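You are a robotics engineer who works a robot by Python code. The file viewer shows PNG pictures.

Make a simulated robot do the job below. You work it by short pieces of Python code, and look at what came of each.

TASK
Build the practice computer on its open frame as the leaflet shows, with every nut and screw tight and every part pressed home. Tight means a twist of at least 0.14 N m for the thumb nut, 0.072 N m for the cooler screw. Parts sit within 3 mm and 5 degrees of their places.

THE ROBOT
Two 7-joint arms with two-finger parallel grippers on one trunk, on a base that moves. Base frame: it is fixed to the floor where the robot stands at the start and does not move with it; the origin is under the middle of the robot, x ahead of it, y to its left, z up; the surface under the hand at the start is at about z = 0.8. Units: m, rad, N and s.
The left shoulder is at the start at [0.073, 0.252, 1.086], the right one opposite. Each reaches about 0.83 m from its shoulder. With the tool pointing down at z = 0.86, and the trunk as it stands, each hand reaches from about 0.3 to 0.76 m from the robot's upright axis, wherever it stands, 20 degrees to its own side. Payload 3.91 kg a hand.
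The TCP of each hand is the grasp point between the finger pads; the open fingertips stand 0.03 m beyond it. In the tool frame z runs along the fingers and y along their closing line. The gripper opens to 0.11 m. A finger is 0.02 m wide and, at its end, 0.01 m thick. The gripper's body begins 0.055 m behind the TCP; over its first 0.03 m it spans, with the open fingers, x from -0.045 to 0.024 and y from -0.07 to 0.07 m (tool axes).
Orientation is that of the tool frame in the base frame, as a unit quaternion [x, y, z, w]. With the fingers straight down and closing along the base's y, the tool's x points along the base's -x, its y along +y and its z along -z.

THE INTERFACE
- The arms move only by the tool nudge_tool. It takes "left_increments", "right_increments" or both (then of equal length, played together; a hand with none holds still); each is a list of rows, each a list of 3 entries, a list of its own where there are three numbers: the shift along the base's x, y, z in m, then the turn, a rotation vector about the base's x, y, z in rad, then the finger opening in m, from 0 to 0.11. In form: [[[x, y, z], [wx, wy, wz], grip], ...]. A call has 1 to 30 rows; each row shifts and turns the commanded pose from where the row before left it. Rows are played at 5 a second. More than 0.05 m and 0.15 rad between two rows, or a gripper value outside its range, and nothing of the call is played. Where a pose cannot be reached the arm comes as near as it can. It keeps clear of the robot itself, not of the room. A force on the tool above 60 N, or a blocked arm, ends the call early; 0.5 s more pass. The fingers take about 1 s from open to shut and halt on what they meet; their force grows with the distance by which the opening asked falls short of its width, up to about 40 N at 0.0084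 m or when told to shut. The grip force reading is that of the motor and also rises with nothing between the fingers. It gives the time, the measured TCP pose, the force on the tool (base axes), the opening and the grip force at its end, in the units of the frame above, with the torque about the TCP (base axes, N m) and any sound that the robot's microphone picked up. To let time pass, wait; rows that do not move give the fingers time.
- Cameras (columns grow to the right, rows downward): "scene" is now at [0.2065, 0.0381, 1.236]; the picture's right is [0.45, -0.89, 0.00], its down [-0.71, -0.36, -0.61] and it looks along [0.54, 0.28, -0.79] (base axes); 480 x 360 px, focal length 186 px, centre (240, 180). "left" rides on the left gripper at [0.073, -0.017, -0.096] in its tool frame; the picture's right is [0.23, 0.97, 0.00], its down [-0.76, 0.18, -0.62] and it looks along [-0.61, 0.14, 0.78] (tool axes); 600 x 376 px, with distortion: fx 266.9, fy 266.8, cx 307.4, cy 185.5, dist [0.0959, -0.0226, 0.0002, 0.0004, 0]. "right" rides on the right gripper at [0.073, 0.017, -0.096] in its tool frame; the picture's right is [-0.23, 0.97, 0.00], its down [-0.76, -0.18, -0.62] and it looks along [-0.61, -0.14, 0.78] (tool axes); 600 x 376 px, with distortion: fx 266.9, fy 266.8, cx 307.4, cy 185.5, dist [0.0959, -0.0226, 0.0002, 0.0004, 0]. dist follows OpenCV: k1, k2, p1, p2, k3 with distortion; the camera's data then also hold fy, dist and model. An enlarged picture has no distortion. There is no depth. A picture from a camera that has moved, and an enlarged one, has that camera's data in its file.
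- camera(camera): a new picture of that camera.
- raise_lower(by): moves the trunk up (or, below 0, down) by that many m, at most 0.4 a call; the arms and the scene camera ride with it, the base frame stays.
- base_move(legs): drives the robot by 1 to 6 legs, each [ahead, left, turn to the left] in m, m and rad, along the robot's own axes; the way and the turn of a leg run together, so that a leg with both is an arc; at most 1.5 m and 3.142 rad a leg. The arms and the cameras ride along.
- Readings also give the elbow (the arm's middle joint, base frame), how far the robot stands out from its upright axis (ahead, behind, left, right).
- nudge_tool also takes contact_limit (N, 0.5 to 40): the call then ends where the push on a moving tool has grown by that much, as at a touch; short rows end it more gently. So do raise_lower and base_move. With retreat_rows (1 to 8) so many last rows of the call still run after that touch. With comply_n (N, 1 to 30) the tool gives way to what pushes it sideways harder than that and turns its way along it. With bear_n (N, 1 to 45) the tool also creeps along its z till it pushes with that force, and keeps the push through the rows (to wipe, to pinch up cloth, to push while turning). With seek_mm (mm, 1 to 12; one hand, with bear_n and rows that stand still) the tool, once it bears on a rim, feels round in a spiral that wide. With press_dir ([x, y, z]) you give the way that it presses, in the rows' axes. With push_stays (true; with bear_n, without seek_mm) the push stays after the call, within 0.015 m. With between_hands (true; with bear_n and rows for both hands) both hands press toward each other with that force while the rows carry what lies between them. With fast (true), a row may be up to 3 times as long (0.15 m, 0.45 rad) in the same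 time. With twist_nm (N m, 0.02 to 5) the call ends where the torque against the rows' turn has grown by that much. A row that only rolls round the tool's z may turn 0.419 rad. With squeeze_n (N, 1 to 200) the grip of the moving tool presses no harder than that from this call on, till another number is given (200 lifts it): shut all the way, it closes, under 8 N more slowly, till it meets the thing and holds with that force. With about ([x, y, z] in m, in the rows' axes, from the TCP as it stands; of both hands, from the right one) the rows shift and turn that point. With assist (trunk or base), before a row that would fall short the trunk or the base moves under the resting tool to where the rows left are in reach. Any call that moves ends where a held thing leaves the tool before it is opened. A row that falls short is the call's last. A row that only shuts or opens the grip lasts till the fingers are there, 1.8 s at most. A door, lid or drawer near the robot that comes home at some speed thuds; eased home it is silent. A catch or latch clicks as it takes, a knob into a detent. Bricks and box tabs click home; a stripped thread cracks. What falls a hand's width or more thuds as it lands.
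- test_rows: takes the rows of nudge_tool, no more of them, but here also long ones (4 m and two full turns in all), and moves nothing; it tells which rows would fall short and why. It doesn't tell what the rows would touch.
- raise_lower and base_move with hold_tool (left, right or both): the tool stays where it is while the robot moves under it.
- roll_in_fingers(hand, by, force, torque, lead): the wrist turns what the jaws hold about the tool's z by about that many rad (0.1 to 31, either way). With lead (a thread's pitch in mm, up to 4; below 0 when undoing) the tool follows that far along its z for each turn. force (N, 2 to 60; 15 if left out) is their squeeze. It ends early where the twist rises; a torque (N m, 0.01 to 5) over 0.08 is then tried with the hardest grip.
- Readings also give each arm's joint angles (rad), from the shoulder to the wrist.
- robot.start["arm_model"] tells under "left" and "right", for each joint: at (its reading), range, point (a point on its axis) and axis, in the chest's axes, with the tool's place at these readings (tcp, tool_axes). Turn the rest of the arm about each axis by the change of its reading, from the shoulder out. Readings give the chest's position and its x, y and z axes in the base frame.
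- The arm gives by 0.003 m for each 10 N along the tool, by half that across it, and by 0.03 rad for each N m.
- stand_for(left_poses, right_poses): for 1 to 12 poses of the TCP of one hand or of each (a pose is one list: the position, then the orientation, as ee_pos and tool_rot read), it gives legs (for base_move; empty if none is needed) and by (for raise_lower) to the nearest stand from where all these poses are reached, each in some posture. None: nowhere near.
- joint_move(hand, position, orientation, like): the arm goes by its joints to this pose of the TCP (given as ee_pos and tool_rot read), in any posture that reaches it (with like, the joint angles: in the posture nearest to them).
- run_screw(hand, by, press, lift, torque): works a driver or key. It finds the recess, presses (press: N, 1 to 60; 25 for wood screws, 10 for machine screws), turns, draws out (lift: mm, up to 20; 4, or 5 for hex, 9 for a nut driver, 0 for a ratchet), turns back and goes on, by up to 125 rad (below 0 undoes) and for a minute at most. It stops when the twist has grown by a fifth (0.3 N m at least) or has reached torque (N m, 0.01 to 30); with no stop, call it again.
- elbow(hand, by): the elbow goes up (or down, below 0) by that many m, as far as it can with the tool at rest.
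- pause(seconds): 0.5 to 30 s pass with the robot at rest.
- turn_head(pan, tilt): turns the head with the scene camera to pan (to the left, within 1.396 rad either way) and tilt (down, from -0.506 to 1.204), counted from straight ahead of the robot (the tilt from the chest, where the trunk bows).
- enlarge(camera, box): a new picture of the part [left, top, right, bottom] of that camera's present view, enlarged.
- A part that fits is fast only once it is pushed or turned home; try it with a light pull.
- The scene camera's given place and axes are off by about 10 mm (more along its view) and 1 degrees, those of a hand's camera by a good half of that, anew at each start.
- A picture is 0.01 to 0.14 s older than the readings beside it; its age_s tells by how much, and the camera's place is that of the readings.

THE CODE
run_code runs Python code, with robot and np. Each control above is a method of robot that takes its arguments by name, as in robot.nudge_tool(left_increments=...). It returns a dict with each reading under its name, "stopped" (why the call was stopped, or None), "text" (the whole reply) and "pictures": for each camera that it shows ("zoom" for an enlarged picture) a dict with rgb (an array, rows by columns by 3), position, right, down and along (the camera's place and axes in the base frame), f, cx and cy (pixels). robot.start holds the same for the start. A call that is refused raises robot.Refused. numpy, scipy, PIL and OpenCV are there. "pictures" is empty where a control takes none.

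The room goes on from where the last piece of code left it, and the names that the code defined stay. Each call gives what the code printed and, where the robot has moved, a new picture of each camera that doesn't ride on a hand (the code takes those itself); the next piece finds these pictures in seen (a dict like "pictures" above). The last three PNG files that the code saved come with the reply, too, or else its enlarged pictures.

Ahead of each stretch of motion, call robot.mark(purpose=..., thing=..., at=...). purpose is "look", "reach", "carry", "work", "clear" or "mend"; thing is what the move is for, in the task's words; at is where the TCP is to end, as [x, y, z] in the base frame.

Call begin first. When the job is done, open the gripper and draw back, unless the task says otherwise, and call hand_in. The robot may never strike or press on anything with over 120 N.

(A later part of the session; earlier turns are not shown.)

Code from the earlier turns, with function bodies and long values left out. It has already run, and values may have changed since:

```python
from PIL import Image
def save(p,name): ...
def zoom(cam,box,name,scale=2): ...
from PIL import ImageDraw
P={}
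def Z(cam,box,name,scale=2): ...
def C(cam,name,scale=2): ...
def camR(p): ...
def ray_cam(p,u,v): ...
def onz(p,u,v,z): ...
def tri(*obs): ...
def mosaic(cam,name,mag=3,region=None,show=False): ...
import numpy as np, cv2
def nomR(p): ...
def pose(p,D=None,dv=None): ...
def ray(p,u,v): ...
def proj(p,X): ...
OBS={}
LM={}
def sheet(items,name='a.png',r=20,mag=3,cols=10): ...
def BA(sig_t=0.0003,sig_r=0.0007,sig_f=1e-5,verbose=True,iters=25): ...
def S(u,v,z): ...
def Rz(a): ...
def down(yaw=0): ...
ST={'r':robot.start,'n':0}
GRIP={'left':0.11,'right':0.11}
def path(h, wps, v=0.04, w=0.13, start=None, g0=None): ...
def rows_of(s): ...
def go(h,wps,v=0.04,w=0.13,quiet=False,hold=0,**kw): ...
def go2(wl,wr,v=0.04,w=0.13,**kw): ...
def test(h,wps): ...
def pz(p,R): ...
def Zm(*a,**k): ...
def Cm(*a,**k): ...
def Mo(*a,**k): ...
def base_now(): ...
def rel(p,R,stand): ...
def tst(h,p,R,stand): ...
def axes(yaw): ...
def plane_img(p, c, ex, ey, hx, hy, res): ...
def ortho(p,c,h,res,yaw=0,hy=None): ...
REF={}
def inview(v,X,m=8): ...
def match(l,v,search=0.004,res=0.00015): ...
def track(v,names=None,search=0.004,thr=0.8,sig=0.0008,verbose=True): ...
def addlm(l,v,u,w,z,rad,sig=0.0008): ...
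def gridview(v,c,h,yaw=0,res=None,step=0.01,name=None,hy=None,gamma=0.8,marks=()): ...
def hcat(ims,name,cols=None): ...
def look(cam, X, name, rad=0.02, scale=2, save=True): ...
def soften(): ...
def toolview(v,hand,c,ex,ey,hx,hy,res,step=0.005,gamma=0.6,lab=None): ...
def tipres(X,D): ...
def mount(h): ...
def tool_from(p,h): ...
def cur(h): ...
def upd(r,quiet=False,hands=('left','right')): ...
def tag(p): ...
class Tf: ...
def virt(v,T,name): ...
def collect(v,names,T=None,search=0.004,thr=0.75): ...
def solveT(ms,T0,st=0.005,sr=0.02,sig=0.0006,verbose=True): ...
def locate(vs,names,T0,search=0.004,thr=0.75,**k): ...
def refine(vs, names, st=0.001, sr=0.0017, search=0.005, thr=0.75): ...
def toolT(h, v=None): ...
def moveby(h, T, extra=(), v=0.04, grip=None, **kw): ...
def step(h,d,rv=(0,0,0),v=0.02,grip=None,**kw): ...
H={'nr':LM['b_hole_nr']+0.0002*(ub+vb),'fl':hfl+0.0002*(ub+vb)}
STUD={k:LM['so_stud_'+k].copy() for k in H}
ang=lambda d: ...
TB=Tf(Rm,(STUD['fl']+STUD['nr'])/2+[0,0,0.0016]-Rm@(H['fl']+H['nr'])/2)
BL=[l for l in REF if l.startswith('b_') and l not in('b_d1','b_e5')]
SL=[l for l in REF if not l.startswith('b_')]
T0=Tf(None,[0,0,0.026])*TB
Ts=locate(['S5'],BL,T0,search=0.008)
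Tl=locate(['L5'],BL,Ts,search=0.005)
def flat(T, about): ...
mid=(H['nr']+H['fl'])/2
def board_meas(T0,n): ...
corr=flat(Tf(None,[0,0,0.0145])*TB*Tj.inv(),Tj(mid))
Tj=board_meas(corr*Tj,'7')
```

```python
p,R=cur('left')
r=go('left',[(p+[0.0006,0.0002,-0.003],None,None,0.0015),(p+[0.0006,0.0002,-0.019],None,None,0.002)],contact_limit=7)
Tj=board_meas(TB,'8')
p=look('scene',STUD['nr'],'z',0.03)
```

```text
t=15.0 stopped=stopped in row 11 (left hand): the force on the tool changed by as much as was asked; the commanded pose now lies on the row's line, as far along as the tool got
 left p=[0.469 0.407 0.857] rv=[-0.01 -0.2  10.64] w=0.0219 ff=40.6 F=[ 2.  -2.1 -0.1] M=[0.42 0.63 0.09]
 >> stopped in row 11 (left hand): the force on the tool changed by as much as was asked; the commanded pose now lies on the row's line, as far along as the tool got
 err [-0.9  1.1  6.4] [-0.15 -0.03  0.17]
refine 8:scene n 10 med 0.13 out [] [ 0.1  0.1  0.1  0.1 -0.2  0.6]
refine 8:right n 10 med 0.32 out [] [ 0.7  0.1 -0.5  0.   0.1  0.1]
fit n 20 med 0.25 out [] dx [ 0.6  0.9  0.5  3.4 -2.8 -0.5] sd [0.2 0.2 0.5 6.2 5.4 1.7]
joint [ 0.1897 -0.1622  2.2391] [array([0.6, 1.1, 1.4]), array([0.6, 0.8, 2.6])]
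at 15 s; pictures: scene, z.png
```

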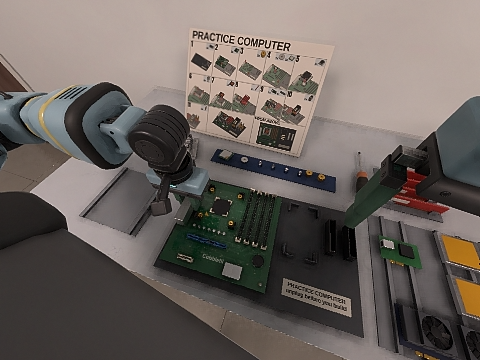

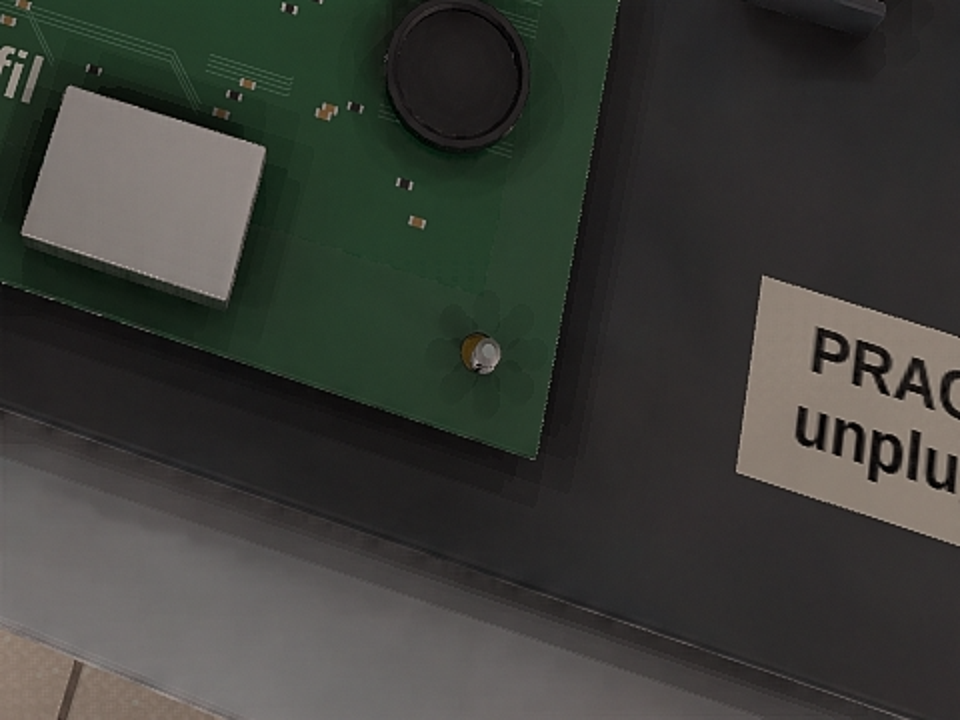

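```python
p,R=cur('left')
robot.mark(purpose='clear',thing='motherboard',at=(p+[0,0,0.07]).tolist())
r=go('left',[(p+[-0.0004,-0.0007,-0.0005],None,None),(None,None,0.03),(None,None,0.04),(None,None,0.04),(p+[0,0,0.04],None,None,0.015),(p+[0.01,-0.02,0.08],None,None,0.03)])
Tj=board_meas(TB,'9')
look('scene',(LM['nut1']+LM['nut2'])/2,'s_nut',0.02); look('right',(LM['nut1']+LM['nut2'])/2,'r_nut',0.02); look('left',STUD['fl'],'l_stud',0.03)
```

```text
t=17.6 stopped=None
 left p=[0.4781 0.3864 0.9353] rv=[ 0.06 -0.38 10.62] w=0.0395 ff=0.1 F=[-0.5  0.1 -0.7] M=[ 0.   -0.02  0.  ]
 err [-0.9 -0.7 -1.7] [ 0.09 -0.17 -0.02]
refine 9:scene n 10 med 0.12 out [] [ 0.1 -0.   0.1  0.  -0.1  0.4]
refine 9:right n 10 med 0.3 out [] [ 0.6 -0.1 -0.6  0.1  0.1 -0. ]
fit n 20 med 0.24 out [] dx [ 0.1  0.8  0.5  3.4 -2.  -0. ] sd [0.2 0.2 0.5 6.3 5.4 1.6]
joint [ 0.1913 -0.1208  2.2689] [array([0.2, 0.9, 1.4]), array([0.1, 0.7, 2.6])]
at 18 s; pictures: scene, s_nut.png, r_nut.png, l_stud.png
```

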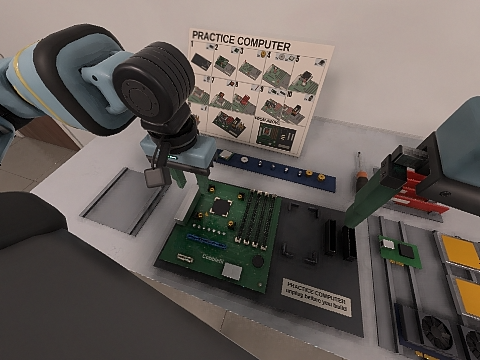

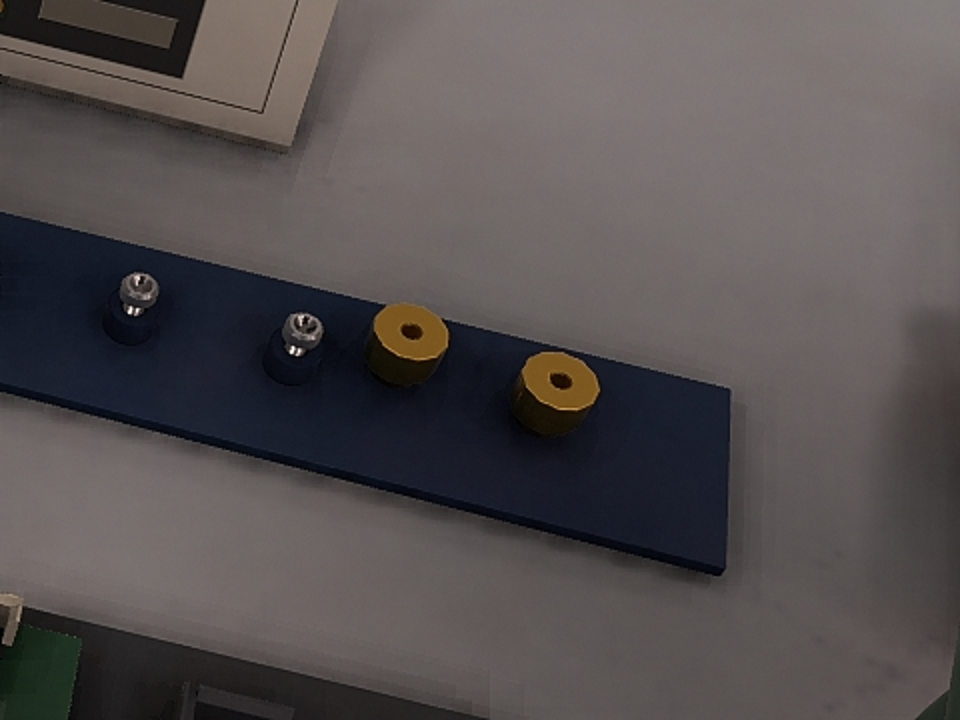

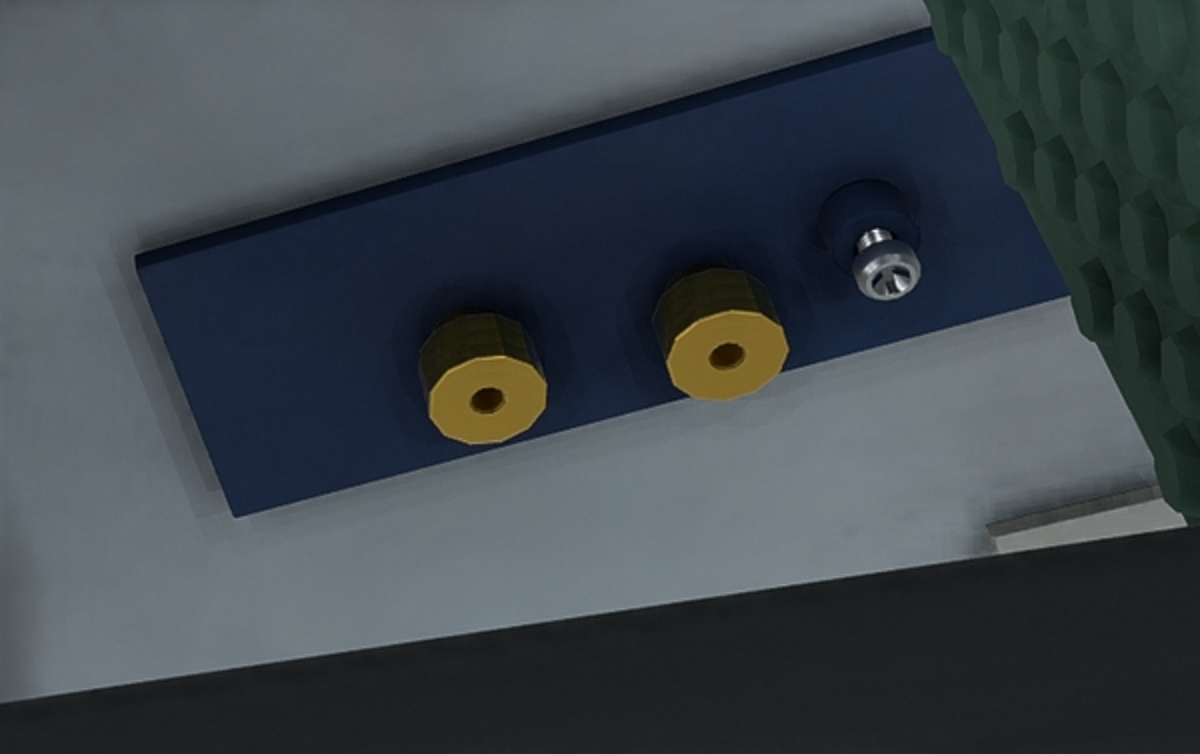

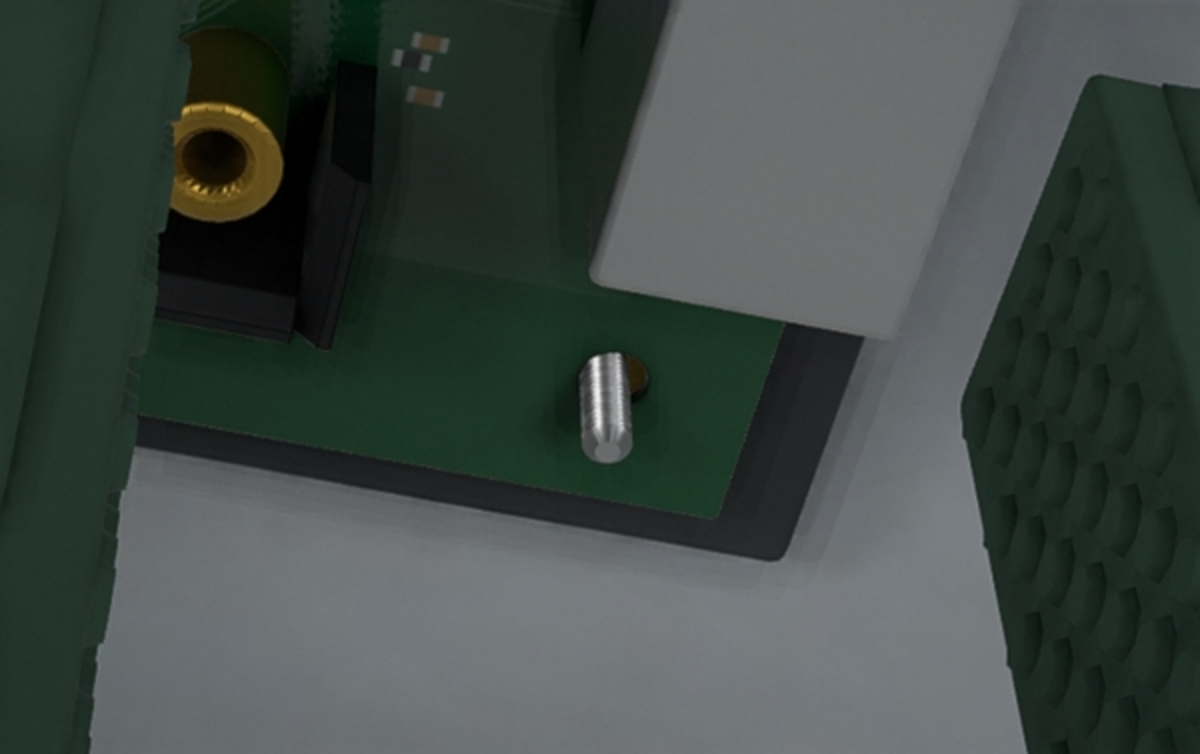

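```python
TBoard=Tf(None,[0,0,0])*Tj
print('tray',tri(('s_nut',724,569),('r_nut',137,268)),tri(('s_nut',730,388),('r_nut',236,517)))
print('nut1',tri(('s_nut',411,331),('r_nut',727,355)),'nut2',tri(('s_nut',561,381),('r_nut',487,400)))
print('screw',tri(('s_nut',303,323),('r_nut',889,280)))
def sideview(v,c,h,hz,res,step=0.002,name=None,ex=None,gamma=0.7):
    # vertical plane through c, facing the camera (or along ex)
    o,R=pose(P[v]); c=np.array(c,float)
    if ex is None: d=c-o; d[2]=0; d/=np.linalg.norm(d); ex=np.array([d[1],-d[0],0])
    a=plane_img(v,c,np.array(ex,float),np.array([0,0,-1.]),h,hz,res); a=(255*(a/255.)**gamma).astype(np.uint8); im=Image.fromarray(a); d=ImageDraw.Draw(im,'RGBA'); W,H_=im.size
    for k in range(-int(h/step),int(h/step)+1):
        x=W/2+k*step/res; d.line([x,0,x,H_],fill=(0,255,255,110 if k==0 else 40)); d.text((x+2,2),'%g'%round(k*step*1000,1),fill=(255,255,0))
    for k in range(-int(hz/step),int(hz/step)+1):
        y=H_/2-k*step/res; d.line([0,y,W,y],fill=(0,255,255,110 if k==0 else 40)); d.text((2,y+1),'%g'%round(k*step*1000,1),fill=(255,255,0))
    if name: im.save(name+'.png')
    return im
Mo('left','L9',3,(0,0,450,250)); 
# mounted board: move its landmarks with it
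LM0={l:LM[l].copy() for l in LM if l.startswith('b_')}
Tl=locate(['L9'],BL,TBoard); print(Tl.rv(),[((Tl(H[k])-STUD[k])*1000).round(1) for k in H])
print('stud tip',tri(('l_stud',606,450),('S1',*proj('S1',(0.549+0.0010,0.426+0.0001,0.8217))),('L1',*proj('L1',(0.549-0.0025,0.426-0.0072,0.8217)))))
hcat([gridview('r_nut',LM['nut2'],0.012,10,res=0.00006,step=0.002),sideview('r_nut',LM['nut2'],0.012,0.024,0.00006),sideview('S1',STUD['fl'],0.008,0.016,0.00006),sideview('R0',STUD['nr'],0.008,0.016,0.00006)],'a')
```

```text
tray (array([0.6962, 0.0839, 0.8005]), array([0.0001, 0.0001])) (array([0.7508, 0.0922, 0.8017]), array([0.0002, 0.0002]))
nut1 (array([0.719 , 0.1683, 0.8161]), array([0.0002, 0.0002])) nut2 (array([0.7197, 0.1324, 0.8167]), array([0.0001, 0.0001]))
screw (array([0.7109, 0.1924, 0.8145]), array([0.0002, 0.0002]))
fit n 9 med 0.37 out [] dx [-0.9 -0.1 -0.3  0.3  3.4  1.1] sd [0.2 0.1 0.5 7.  6.  1.6]
[0.2148 0.0749 2.3319] [array([-0.5,  0.7,  1.4]), array([-0.9,  0.6,  2.1])]
stud tip (array([0.543 , 0.419 , 0.8329]), array([0.0011, 0.001 , 0.0002]))
at 18 s; pictures: a.png
```

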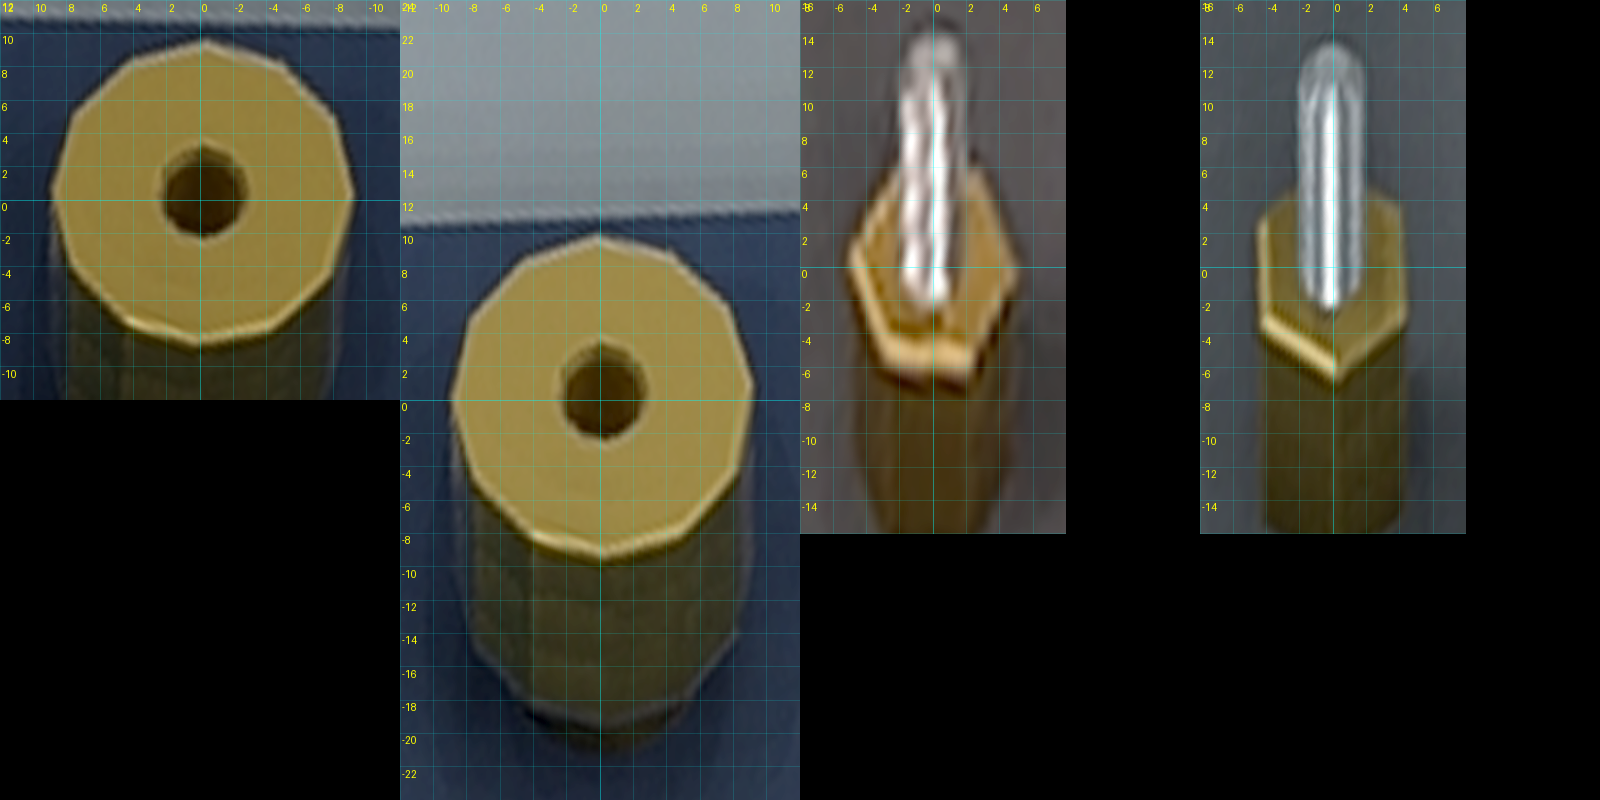

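```python
# board frame: origin at the near-right hole as it lay in the tray; u away, v left, w up from the board's top
d=(H['fl']-H['nr']); zb=LM['b_nr'][2]
pl=LM['b_post_fl']+LM['b_post_fr']-LM['b_post_nl']-LM['b_post_nr']; pv=LM['b_post_fl']+LM['b_post_nl']-LM['b_post_fr']-LM['b_post_nr']; print(ang(pl),ang(pv)-90)
yb0=8.5; ub,vb=axes(yb0); O0=H['nr'].copy(); O0[2]=zb
def B0(u,v,w=0): return O0+(u*ub+v*vb+np.array([0,0,w]))/1000
def toB0(X): d=np.array(X)-O0; return np.array([d@ub,d@vb,d[2]])*1000
for l in ['b_post_fl','b_post_fr','b_post_nl','b_post_nr','b_nr','b_fl']: print(l,toB0(LM[l]).round(1))
print('hole',toB0(H['fl']))
ims=[gridview(v,B0(101,168,w),0.02,yb0,res=0.0001,step=0.005) for w in(0,18) for v in('L3','L2','L0','S1')]
hcat(ims,'a',4)
```

```text
8.278827823048422 8.527709432257652
b_post_fl [175.6 165.5  11. ]
b_post_fr [176.   90.8  11. ]
b_post_nl [100.8 165.4  10.9]
b_post_nr [100.5  91.5  10.9]
b_nr [-11.6 -12.2   0. ]
b_fl [208.8 212.2  -0. ]
hole [197.1721 200.9801   0.    ]
at 18 s; pictures: a.png
```

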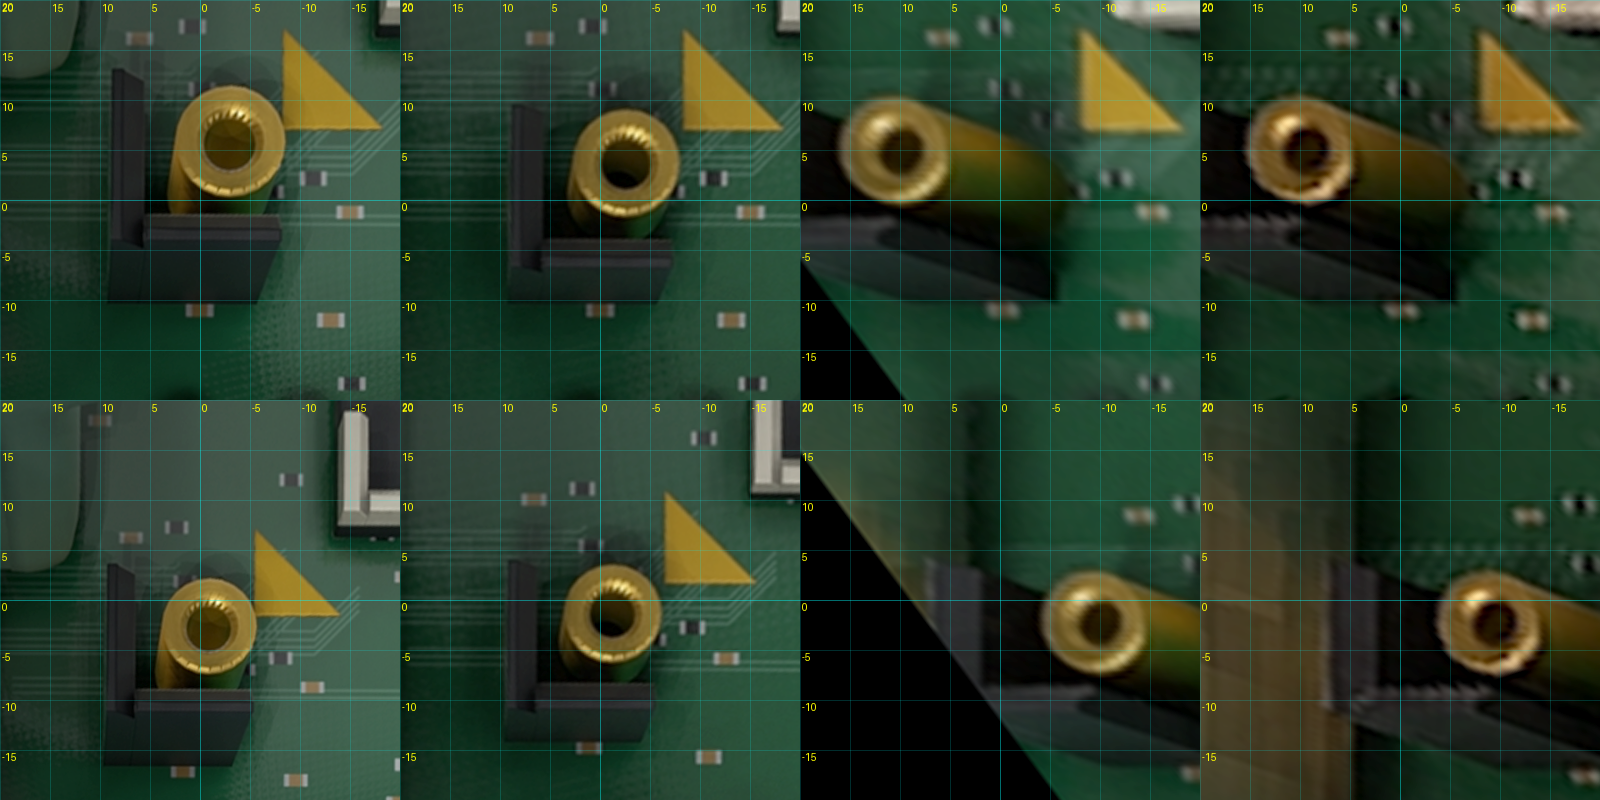

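```python
# put the board's landmarks where the board now is
Tm=flat(TBoard,mid); Tm=Tf(None,[-0.0002,0,STUD['nr'][2]+0.0017-Tm(mid)[2]])*Tm
TBoard=Tm
def Bd(u,v,w=0): return TBoard(B0(u,v,w))
def toB(X): return toB0(TBoard.inv()(X))
YB=yb0+TBoard.rv()[2]; UB,VB=axes(YB); print(YB,Bd(0,0),Bd(197.2,201))
for l in list(REF):
    if l.startswith('b_'):
        if l not in BL: continue
        rv_,rad=REF[l]; nv='m'+rv_
        if nv not in P: virt(rv_,TBoard.inv(),nv); P[nv]['st']='fixed'
        m='m'+l; LM[m]=TBoard(LM[l]); REF[m]=(nv,rad); 
MOBS={}
for m in [l for l in REF if l.startswith('mb_')]:
    rv_=REF[m][0]; MOBS[(rv_,m)]=OBS[(rv_[1:],m[1:])]
OBS.update(MOBS)
ML=[l for l in REF if l.startswith('mb_') and not l.startswith('mb_post')]
SL=[l for l in SL if not l.startswith('so_')]
n2=LM['nut2'].copy()
robot.mark(purpose='reach',thing='thumb nut',at=[n2[0],n2[1],0.8365])
r=go2([(np.array([0.62,0.24,0.92]),down(2),0.036),(np.array([n2[0],n2[1],0.875]),down(-5),0.034,0.03)],[(np.array([0.52,-0.09,1.05]),down(8),None,0.025)])
look('left',n2,'z',0.035)
```

```text
10.768936744444597 [0.3872 0.1848 0.8226] [0.5434 0.4191 0.8226]
t=20.9 stopped=None
 left p=[0.7212 0.1323 0.8753] rv=[ 0.07  0.09 -5.02] w=0.0336 ff=0.1 F=[ 0.1 -0.6  1.4] M=[-0.03  0.03  0.  ]
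 right p=[ 0.5209 -0.0896  1.0496] rv=[0.22 0.18 7.61] w=0.1101 ff=0.1 F=[ 1.  -0.1 -0.2] M=[ 0.01  0.01 -0.02]
 err left [ 1.5 -0.3  0.3] [ 0.07  0.09 -0.02]
 err right [ 0.9  0.4 -0.4] [ 0.2   0.19 -0.39]
at 21 s; pictures: scene, z.png
```

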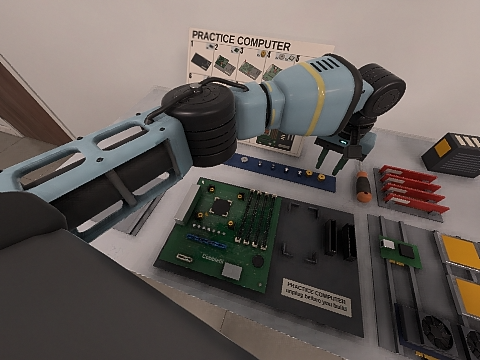

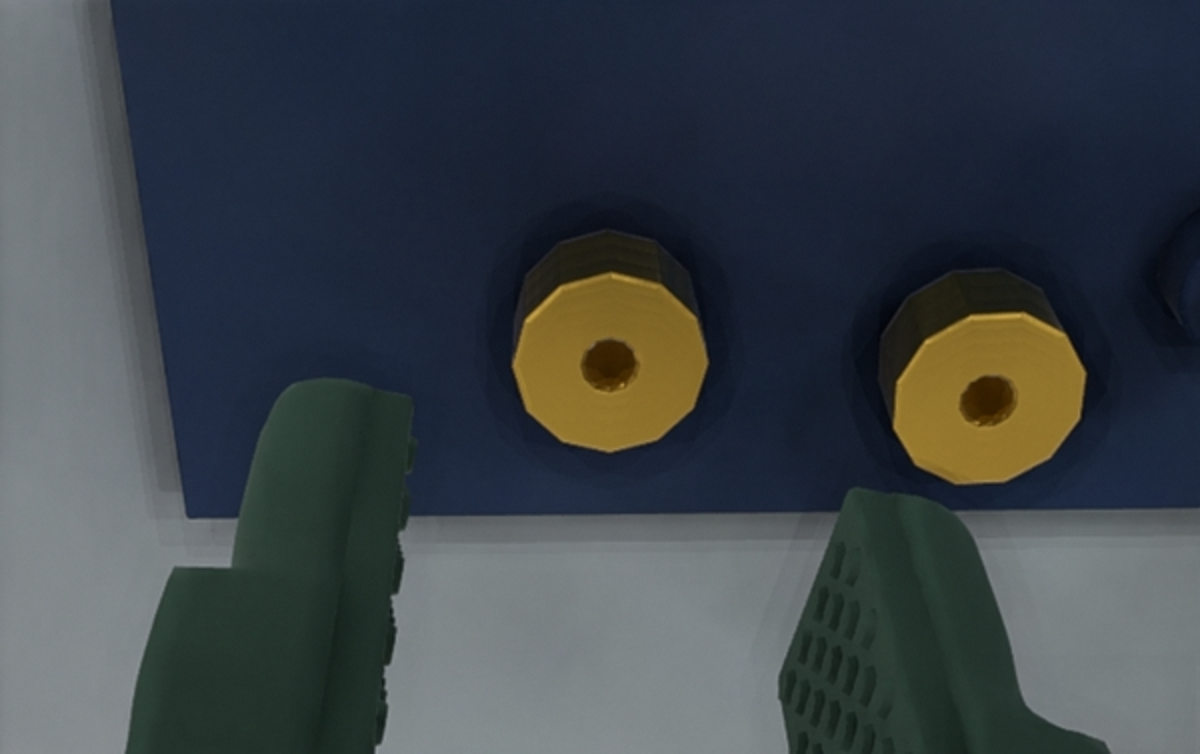

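```python
p,R=cur('left'); a=onz('z',610,365,0.8165); b=onz('z',988,400,0.8165); print(a,b,a-p, np.linalg.norm(a-b), np.linalg.norm(LM['nut1']-LM['nut2']))
r=go('left',[([a[0],a[1],0.853],None,0.026,0.012),([a[0],a[1],0.8372],None,None,0.008)])
look('left',n2,'z',0.03)
```

```text
[0.7187 0.1332 0.8165] [0.7175 0.1685 0.8165] [-0.0025  0.0008 -0.0588] 0.03539884655228738 0.0354341601027748
t=22.0 stopped=None
 left p=[0.7182 0.1329 0.8377] rv=[ 0.07  0.2  -5.13] w=0.0265 ff=0.1 F=[ 0.5 -0.4  0.5] M=[ 0.02  0.01 -0.01]
 err [-0.5 -0.3  0.5] [ 0.    0.11 -0.11]
at 22 s; pictures: scene, z.png
```

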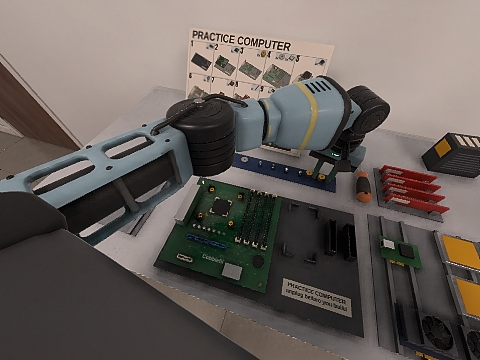

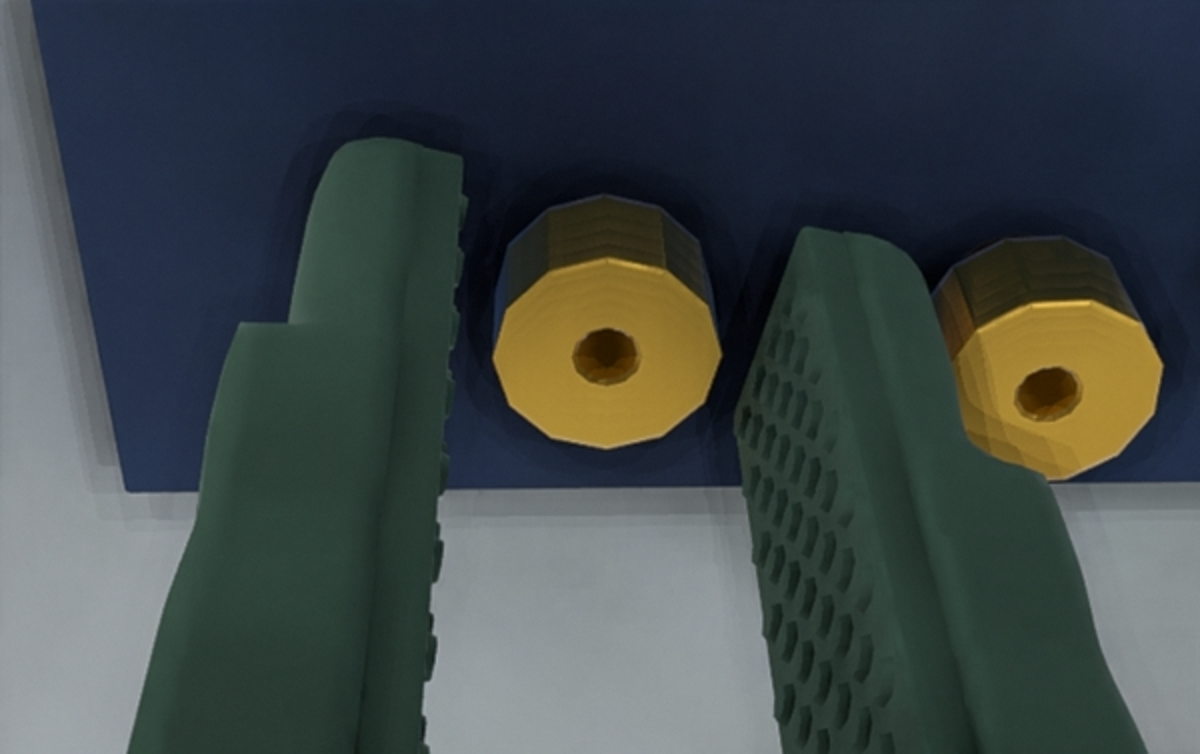

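```python
def intool(h,X): p,R=cur(h); return R.inv().apply(np.array(X)-p)*1000
for z in(0.8155,0.8165,0.8175):
    a=onz('z',607,356,z); b=onz('z',1048,394,z); print(z,intool('left',a),np.linalg.norm(a-b)*1000,np.linalg.norm(onz('z',494,357,z)-onz('z',721,353,z))*1000)
```

```text
0.8155 [-0.3861 -0.0341 22.1535] 35.63991148727569 17.92274566687497
0.8165 [ 0.2552 -0.2216 21.1556] 35.34054886225753 17.772200955441427
0.8175 [ 0.8966 -0.409  20.1577] 35.04118623723931 17.621656244007866
at 22 s; pictures: none, as the robot has not moved
```

```python
r=go('left',[(None,None,0.0)],squeeze_n=25)
s=STUD['fl']; robot.mark(purpose='carry',thing='thumb nut',at=[s[0],s[1],0.868])
p,R=cur('left')
r=go('left',[(p+[0,0,0.02],None,None,0.01),(p+[-0.02,0.03,0.055],None,None,0.03),([s[0]+0.005,s[1]-0.01,0.892],down(YB),None),([s[0],s[1],0.877],None,None,0.008)])
Mo('left','La',3,(30,0,400,240)); refine(['La'],ML)
look('left',s+[0,0,0.02],'z',0.02); look('scene',s+[0,0,0.02],'zs',0.02)
```

```text
t=22.9 stopped=None
 left p=[0.7183 0.133  0.8374] rv=[ 0.08  0.19 -5.13] w=0.0167 ff=22.8 F=[0.  0.5 0.4] M=[0.   0.01 0.02]
 >> left_mean force: [-0.16, -0.28, 0.21] | right_mean force: [0.24, -0.14, 0.01]
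 err [ 0.   0.1 -0.3] [ 0.01 -0.01 -0.01]
t=26.3 stopped=None
 left p=[0.5442 0.4176 0.8772] rv=[ 0.02  0.08 11.01] w=0.0167 ff=22.6 F=[-1.4  0.2 -0.1] M=[ 0.02  0.02 -0.01]
 err [ 0.7 -0.9  0.2] [0.01 0.08 0.24]
refine 13:left n 1 med 0.08 out [] [ 0.5  0.9 -0.   0.3 -0.2  0.2]
at 26 s; pictures: scene, z.png, zs.png
```

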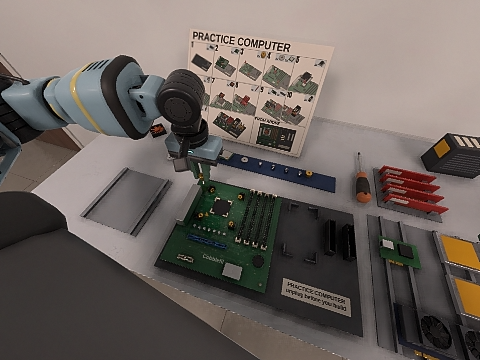

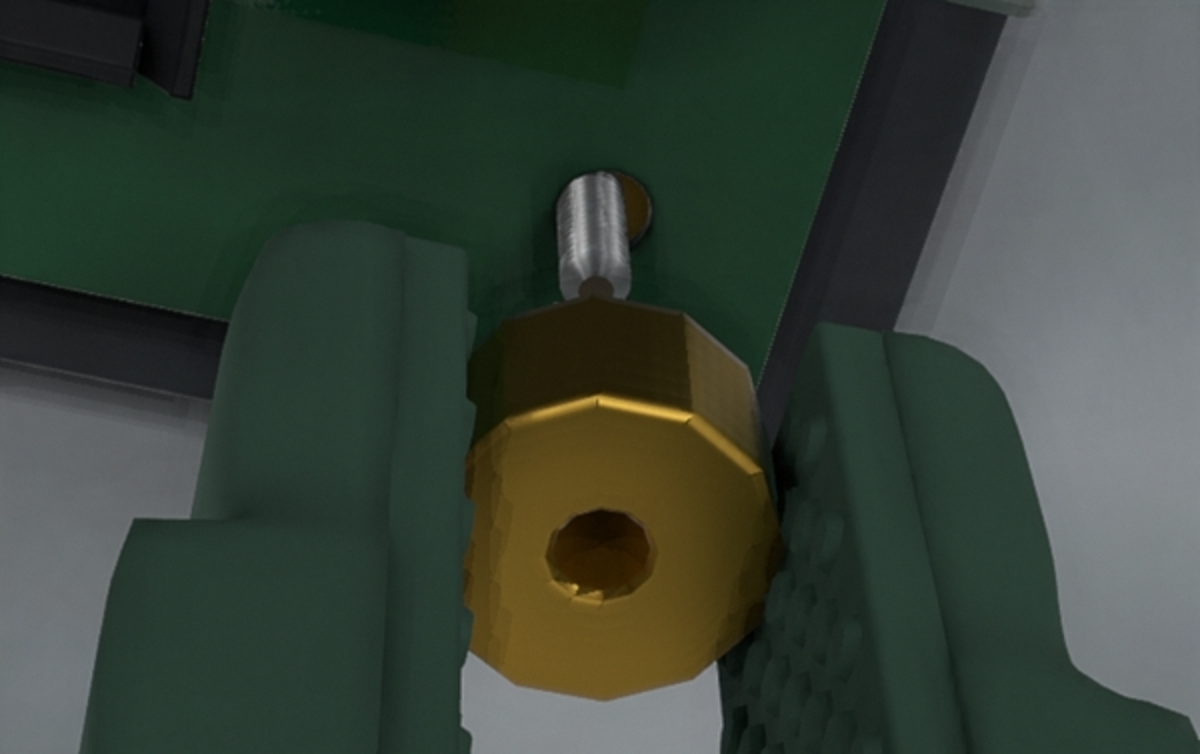

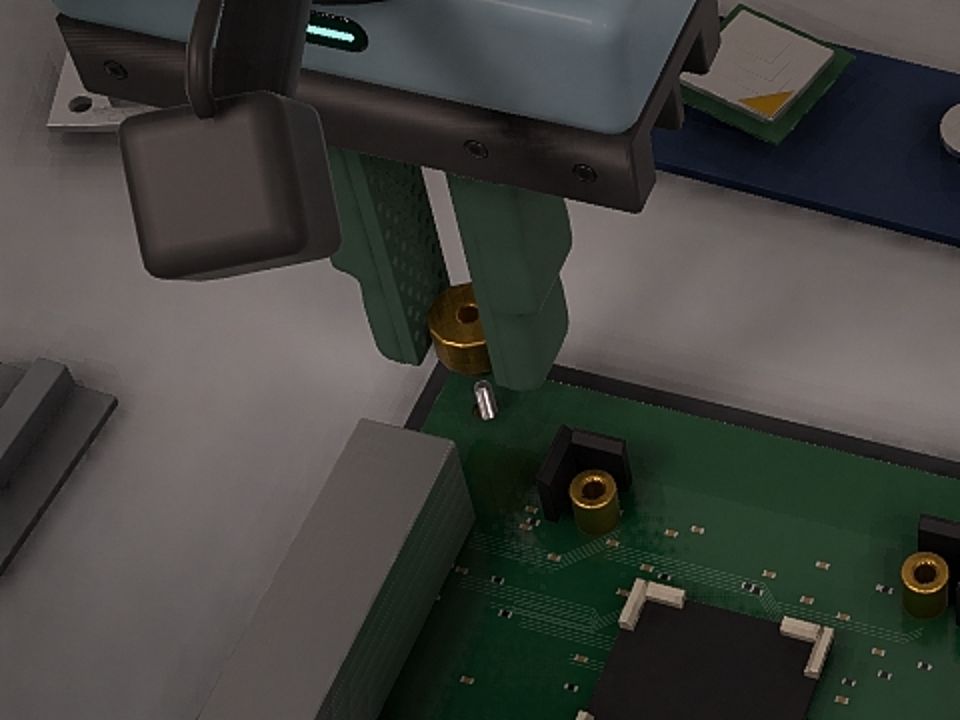

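```python
def ontool(v,h,u,w,z):
    T=toolT(h); o,d=ray(v,u,w); o=T.inv()(o); d=T.R.T@d; return T(o+d*(z-o[2])/d[2])
T=toolT('left'); nt=ontool('z','left',601,556,0.0216); print(T.inv()(nt)*1000, np.linalg.norm(ontool('z','left',599,399,0.022)-ontool('z','left',606,700,0.022)))
tip=onz('z',596,291,0.833); print(nt,tip,(tip-nt)*1000)
Mo('scene','Sa',5,(170,140,365,310)); refine(['Sa'],ML+SL)
print(onz('zs',469,313,nt[2]),onz('zs',483,386,0.833)); print(tri(('z',601,556),('zs',469,313)),tri(('z',596,291),('zs',483,386)))
```

```text
[-0.4367  0.0966 21.6   ] 0.017833542052723497
[0.5451 0.4188 0.8556] [0.5429 0.4181 0.833 ] [ -2.2123  -0.6505 -22.6276]
refine 13:scene n 18 med 0.47 out [] [-0.2  0.2 -0.4 -0.6 -0.9  1. ]
[0.5456 0.4195 0.8556] [0.5429 0.4181 0.833 ]
(array([0.544 , 0.4181, 0.8579]), array([0.0002, 0.0002])) (array([0.543 , 0.4182, 0.8329]), array([0., 0.]))
at 26 s; pictures: 406_zoom.png, 407_zoom.png, 408_zoom.png
```

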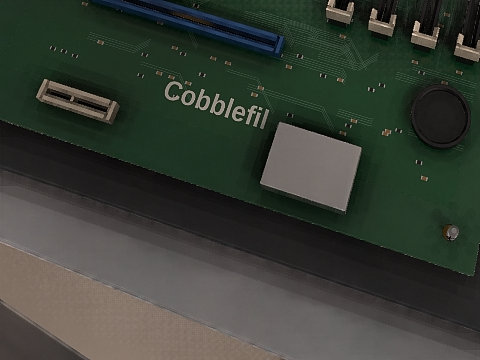

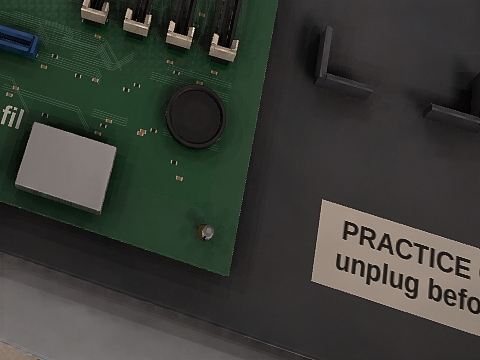

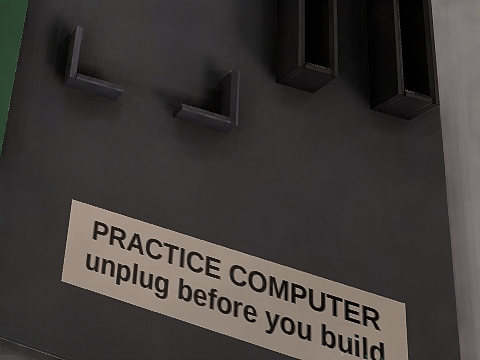

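```python
def tiny(): Image.new('RGB',(8,8)).save('tiny.png')
p,R=cur('left'); q=p+[-0.0017,-0.0004,0]
r=go('left',[(q+[0,0,-0.004],None,None,0.002),(q+[0,0,-0.019],None,None,0.0015)],contact_limit=3)
look('left',s+[0,0,0.02],'z',0.02); look('scene',s+[0,0,0.02],'zs',0.02)
```

```text
t=28.9 stopped=stopped in row 10 (left hand): the force on the tool changed by as much as was asked; the commanded pose now lies on the row's line, as far along as the tool got
 left p=[0.5428 0.4187 0.8676] rv=[ 0.12  0.12 10.95] w=0.0167 ff=23.2 F=[-0.1  0.9  0.2] M=[ 0.03 -0.03  0.01]
 >> stopped in row 10 (left hand): the force on the tool changed by as much as was asked; the commanded pose now lies on the row's line, as far along as the tool got
 err [0.3 1.5 9.4] [ 0.1   0.06 -0.06]
at 29 s; pictures: scene, z.png, zs.png
```

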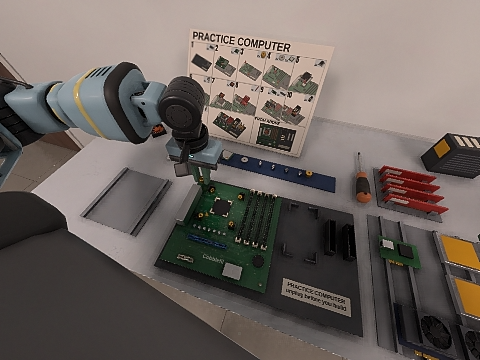

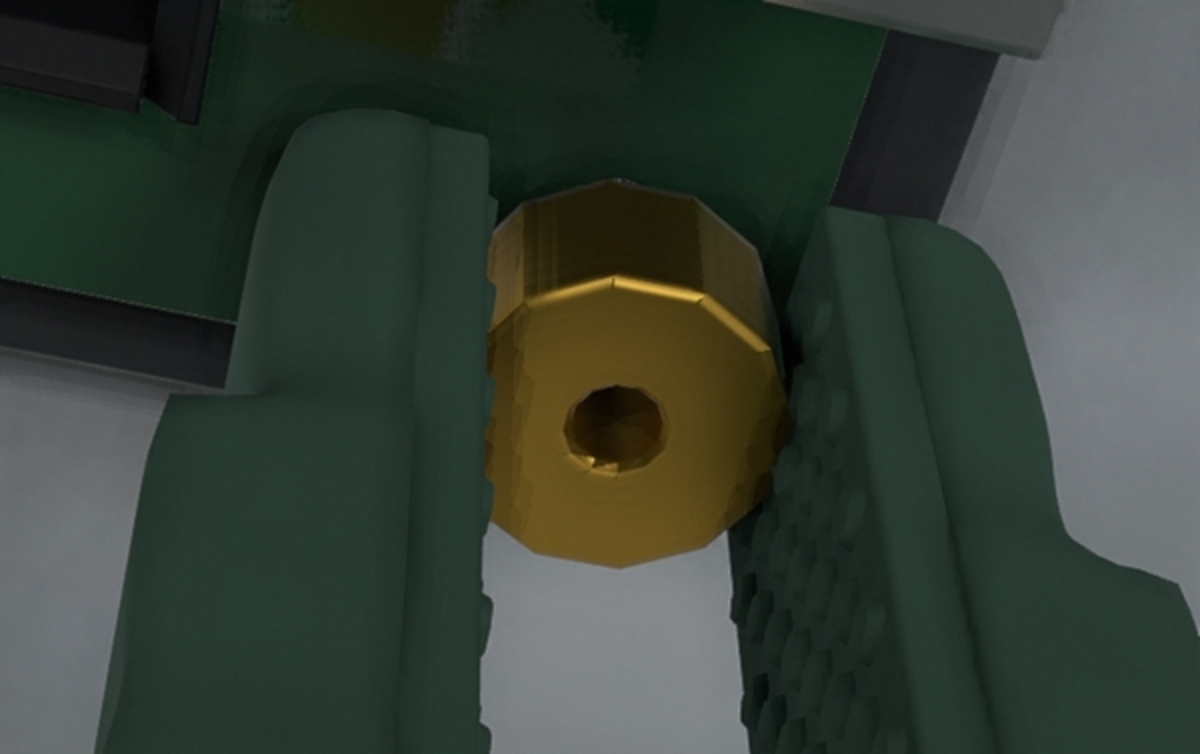

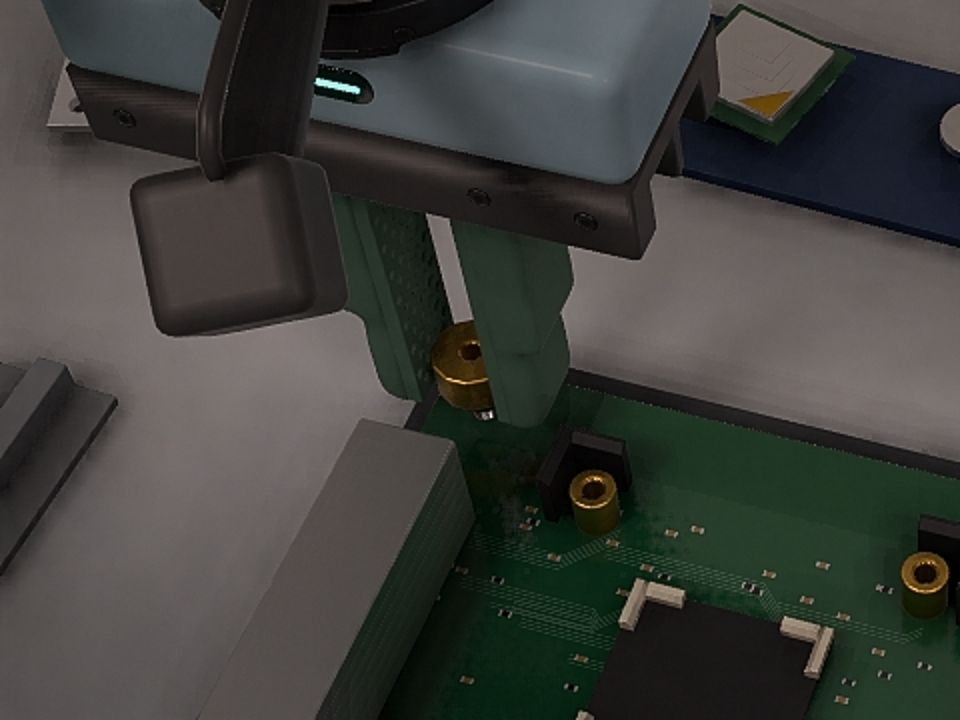

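```python
print(ST['r']['left_joint angles'],[l for l in ST['r']['text'].split('\n') if 'allow' in l])
robot.mark(purpose='work',thing='thumb nut',at=[s[0],s[1],0.8595])
r=upd(robot.nudge_tool(left_increments=[[[0,0,0],[0,0,0],0.0]]+[[[0,0,0],[0,0,-0.35],0.0]]*5,bear_n=3),hands=('left',))
print(ST['r']['left_joint angles'])
look('scene',s+[0,0,0.02],'zs',0.02)
```

```text
[1.929, 0.986, -1.454, 2.11, 1.473, -1.597, 1.314] ["left joints allow a turn about the tool's z of: [4.189, -1.571]"]
t=30.7 stopped=None
 left p=[0.5429 0.4191 0.8634] rv=[  0.18   0.05 -89.52] w=0.0162 ff=20.8 F=[1.9 2.5 4.8] M=[-0.02  0.05  0.04]
[1.901, 0.984, -1.436, 2.108, 1.452, -1.597, -0.443]
at 31 s; pictures: scene, zs.png
```

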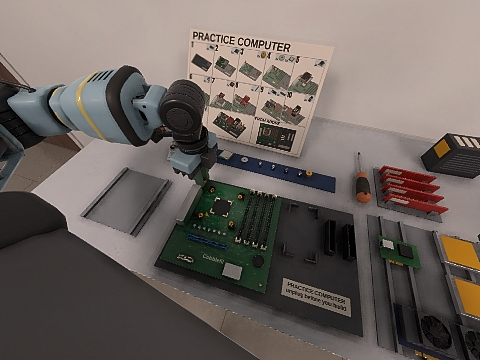

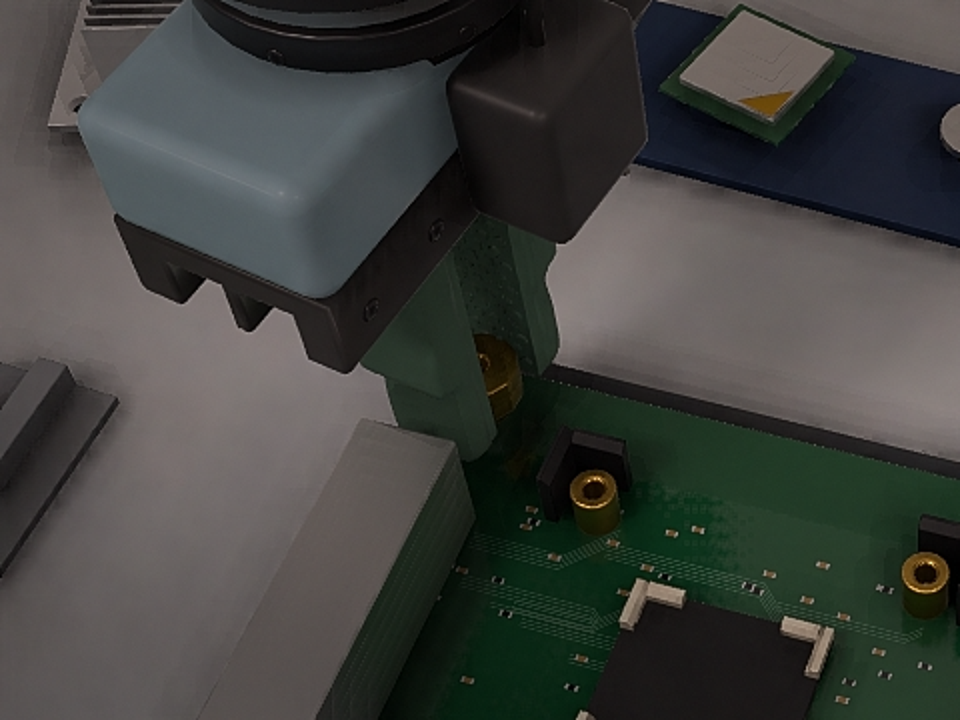

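```python
def near(h,name='z',zc=0.028,rad=0.02):
    p,R=cur(h); return look(h,p+R.apply([0,0,zc]),name,rad)
near('left')
```

```text
at 31 s; pictures: z.png
```

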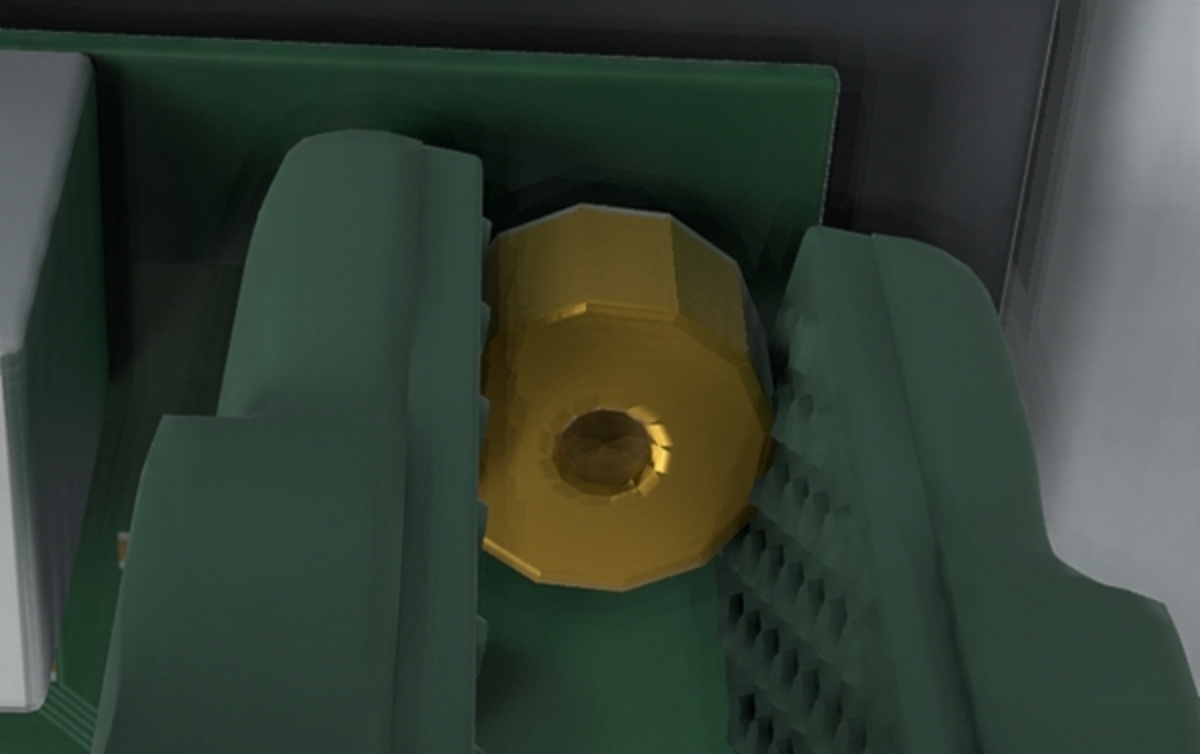

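```python
r=upd(robot.roll_in_fingers(hand='left',by=31,force=15,torque=0.2,lead=0.7),hands=('left',)); GRIP['left']=r['left_width']
print(ST['r']['left_joint angles'])
near('left')
```

```text
t=96.9 stopped=None
 left p=[0.5418 0.4186 0.86  ] rv=[  0.04   0.16 149.63] w=0.0262 ff=0.0 F=[ 0.   1.2 -0.4] M=[-0.01  0.01  0.01]
 >> left_mean force: [0.02, 0.23, -0.09] | right_mean force: [0.33, 0.14, 0.06] | fingers rolled: 20.944 | strokes: 8
[1.525, 0.901, -0.983, 2.107, 1.321, -1.84, -2.599]
at 97 s; pictures: scene, z.png
```

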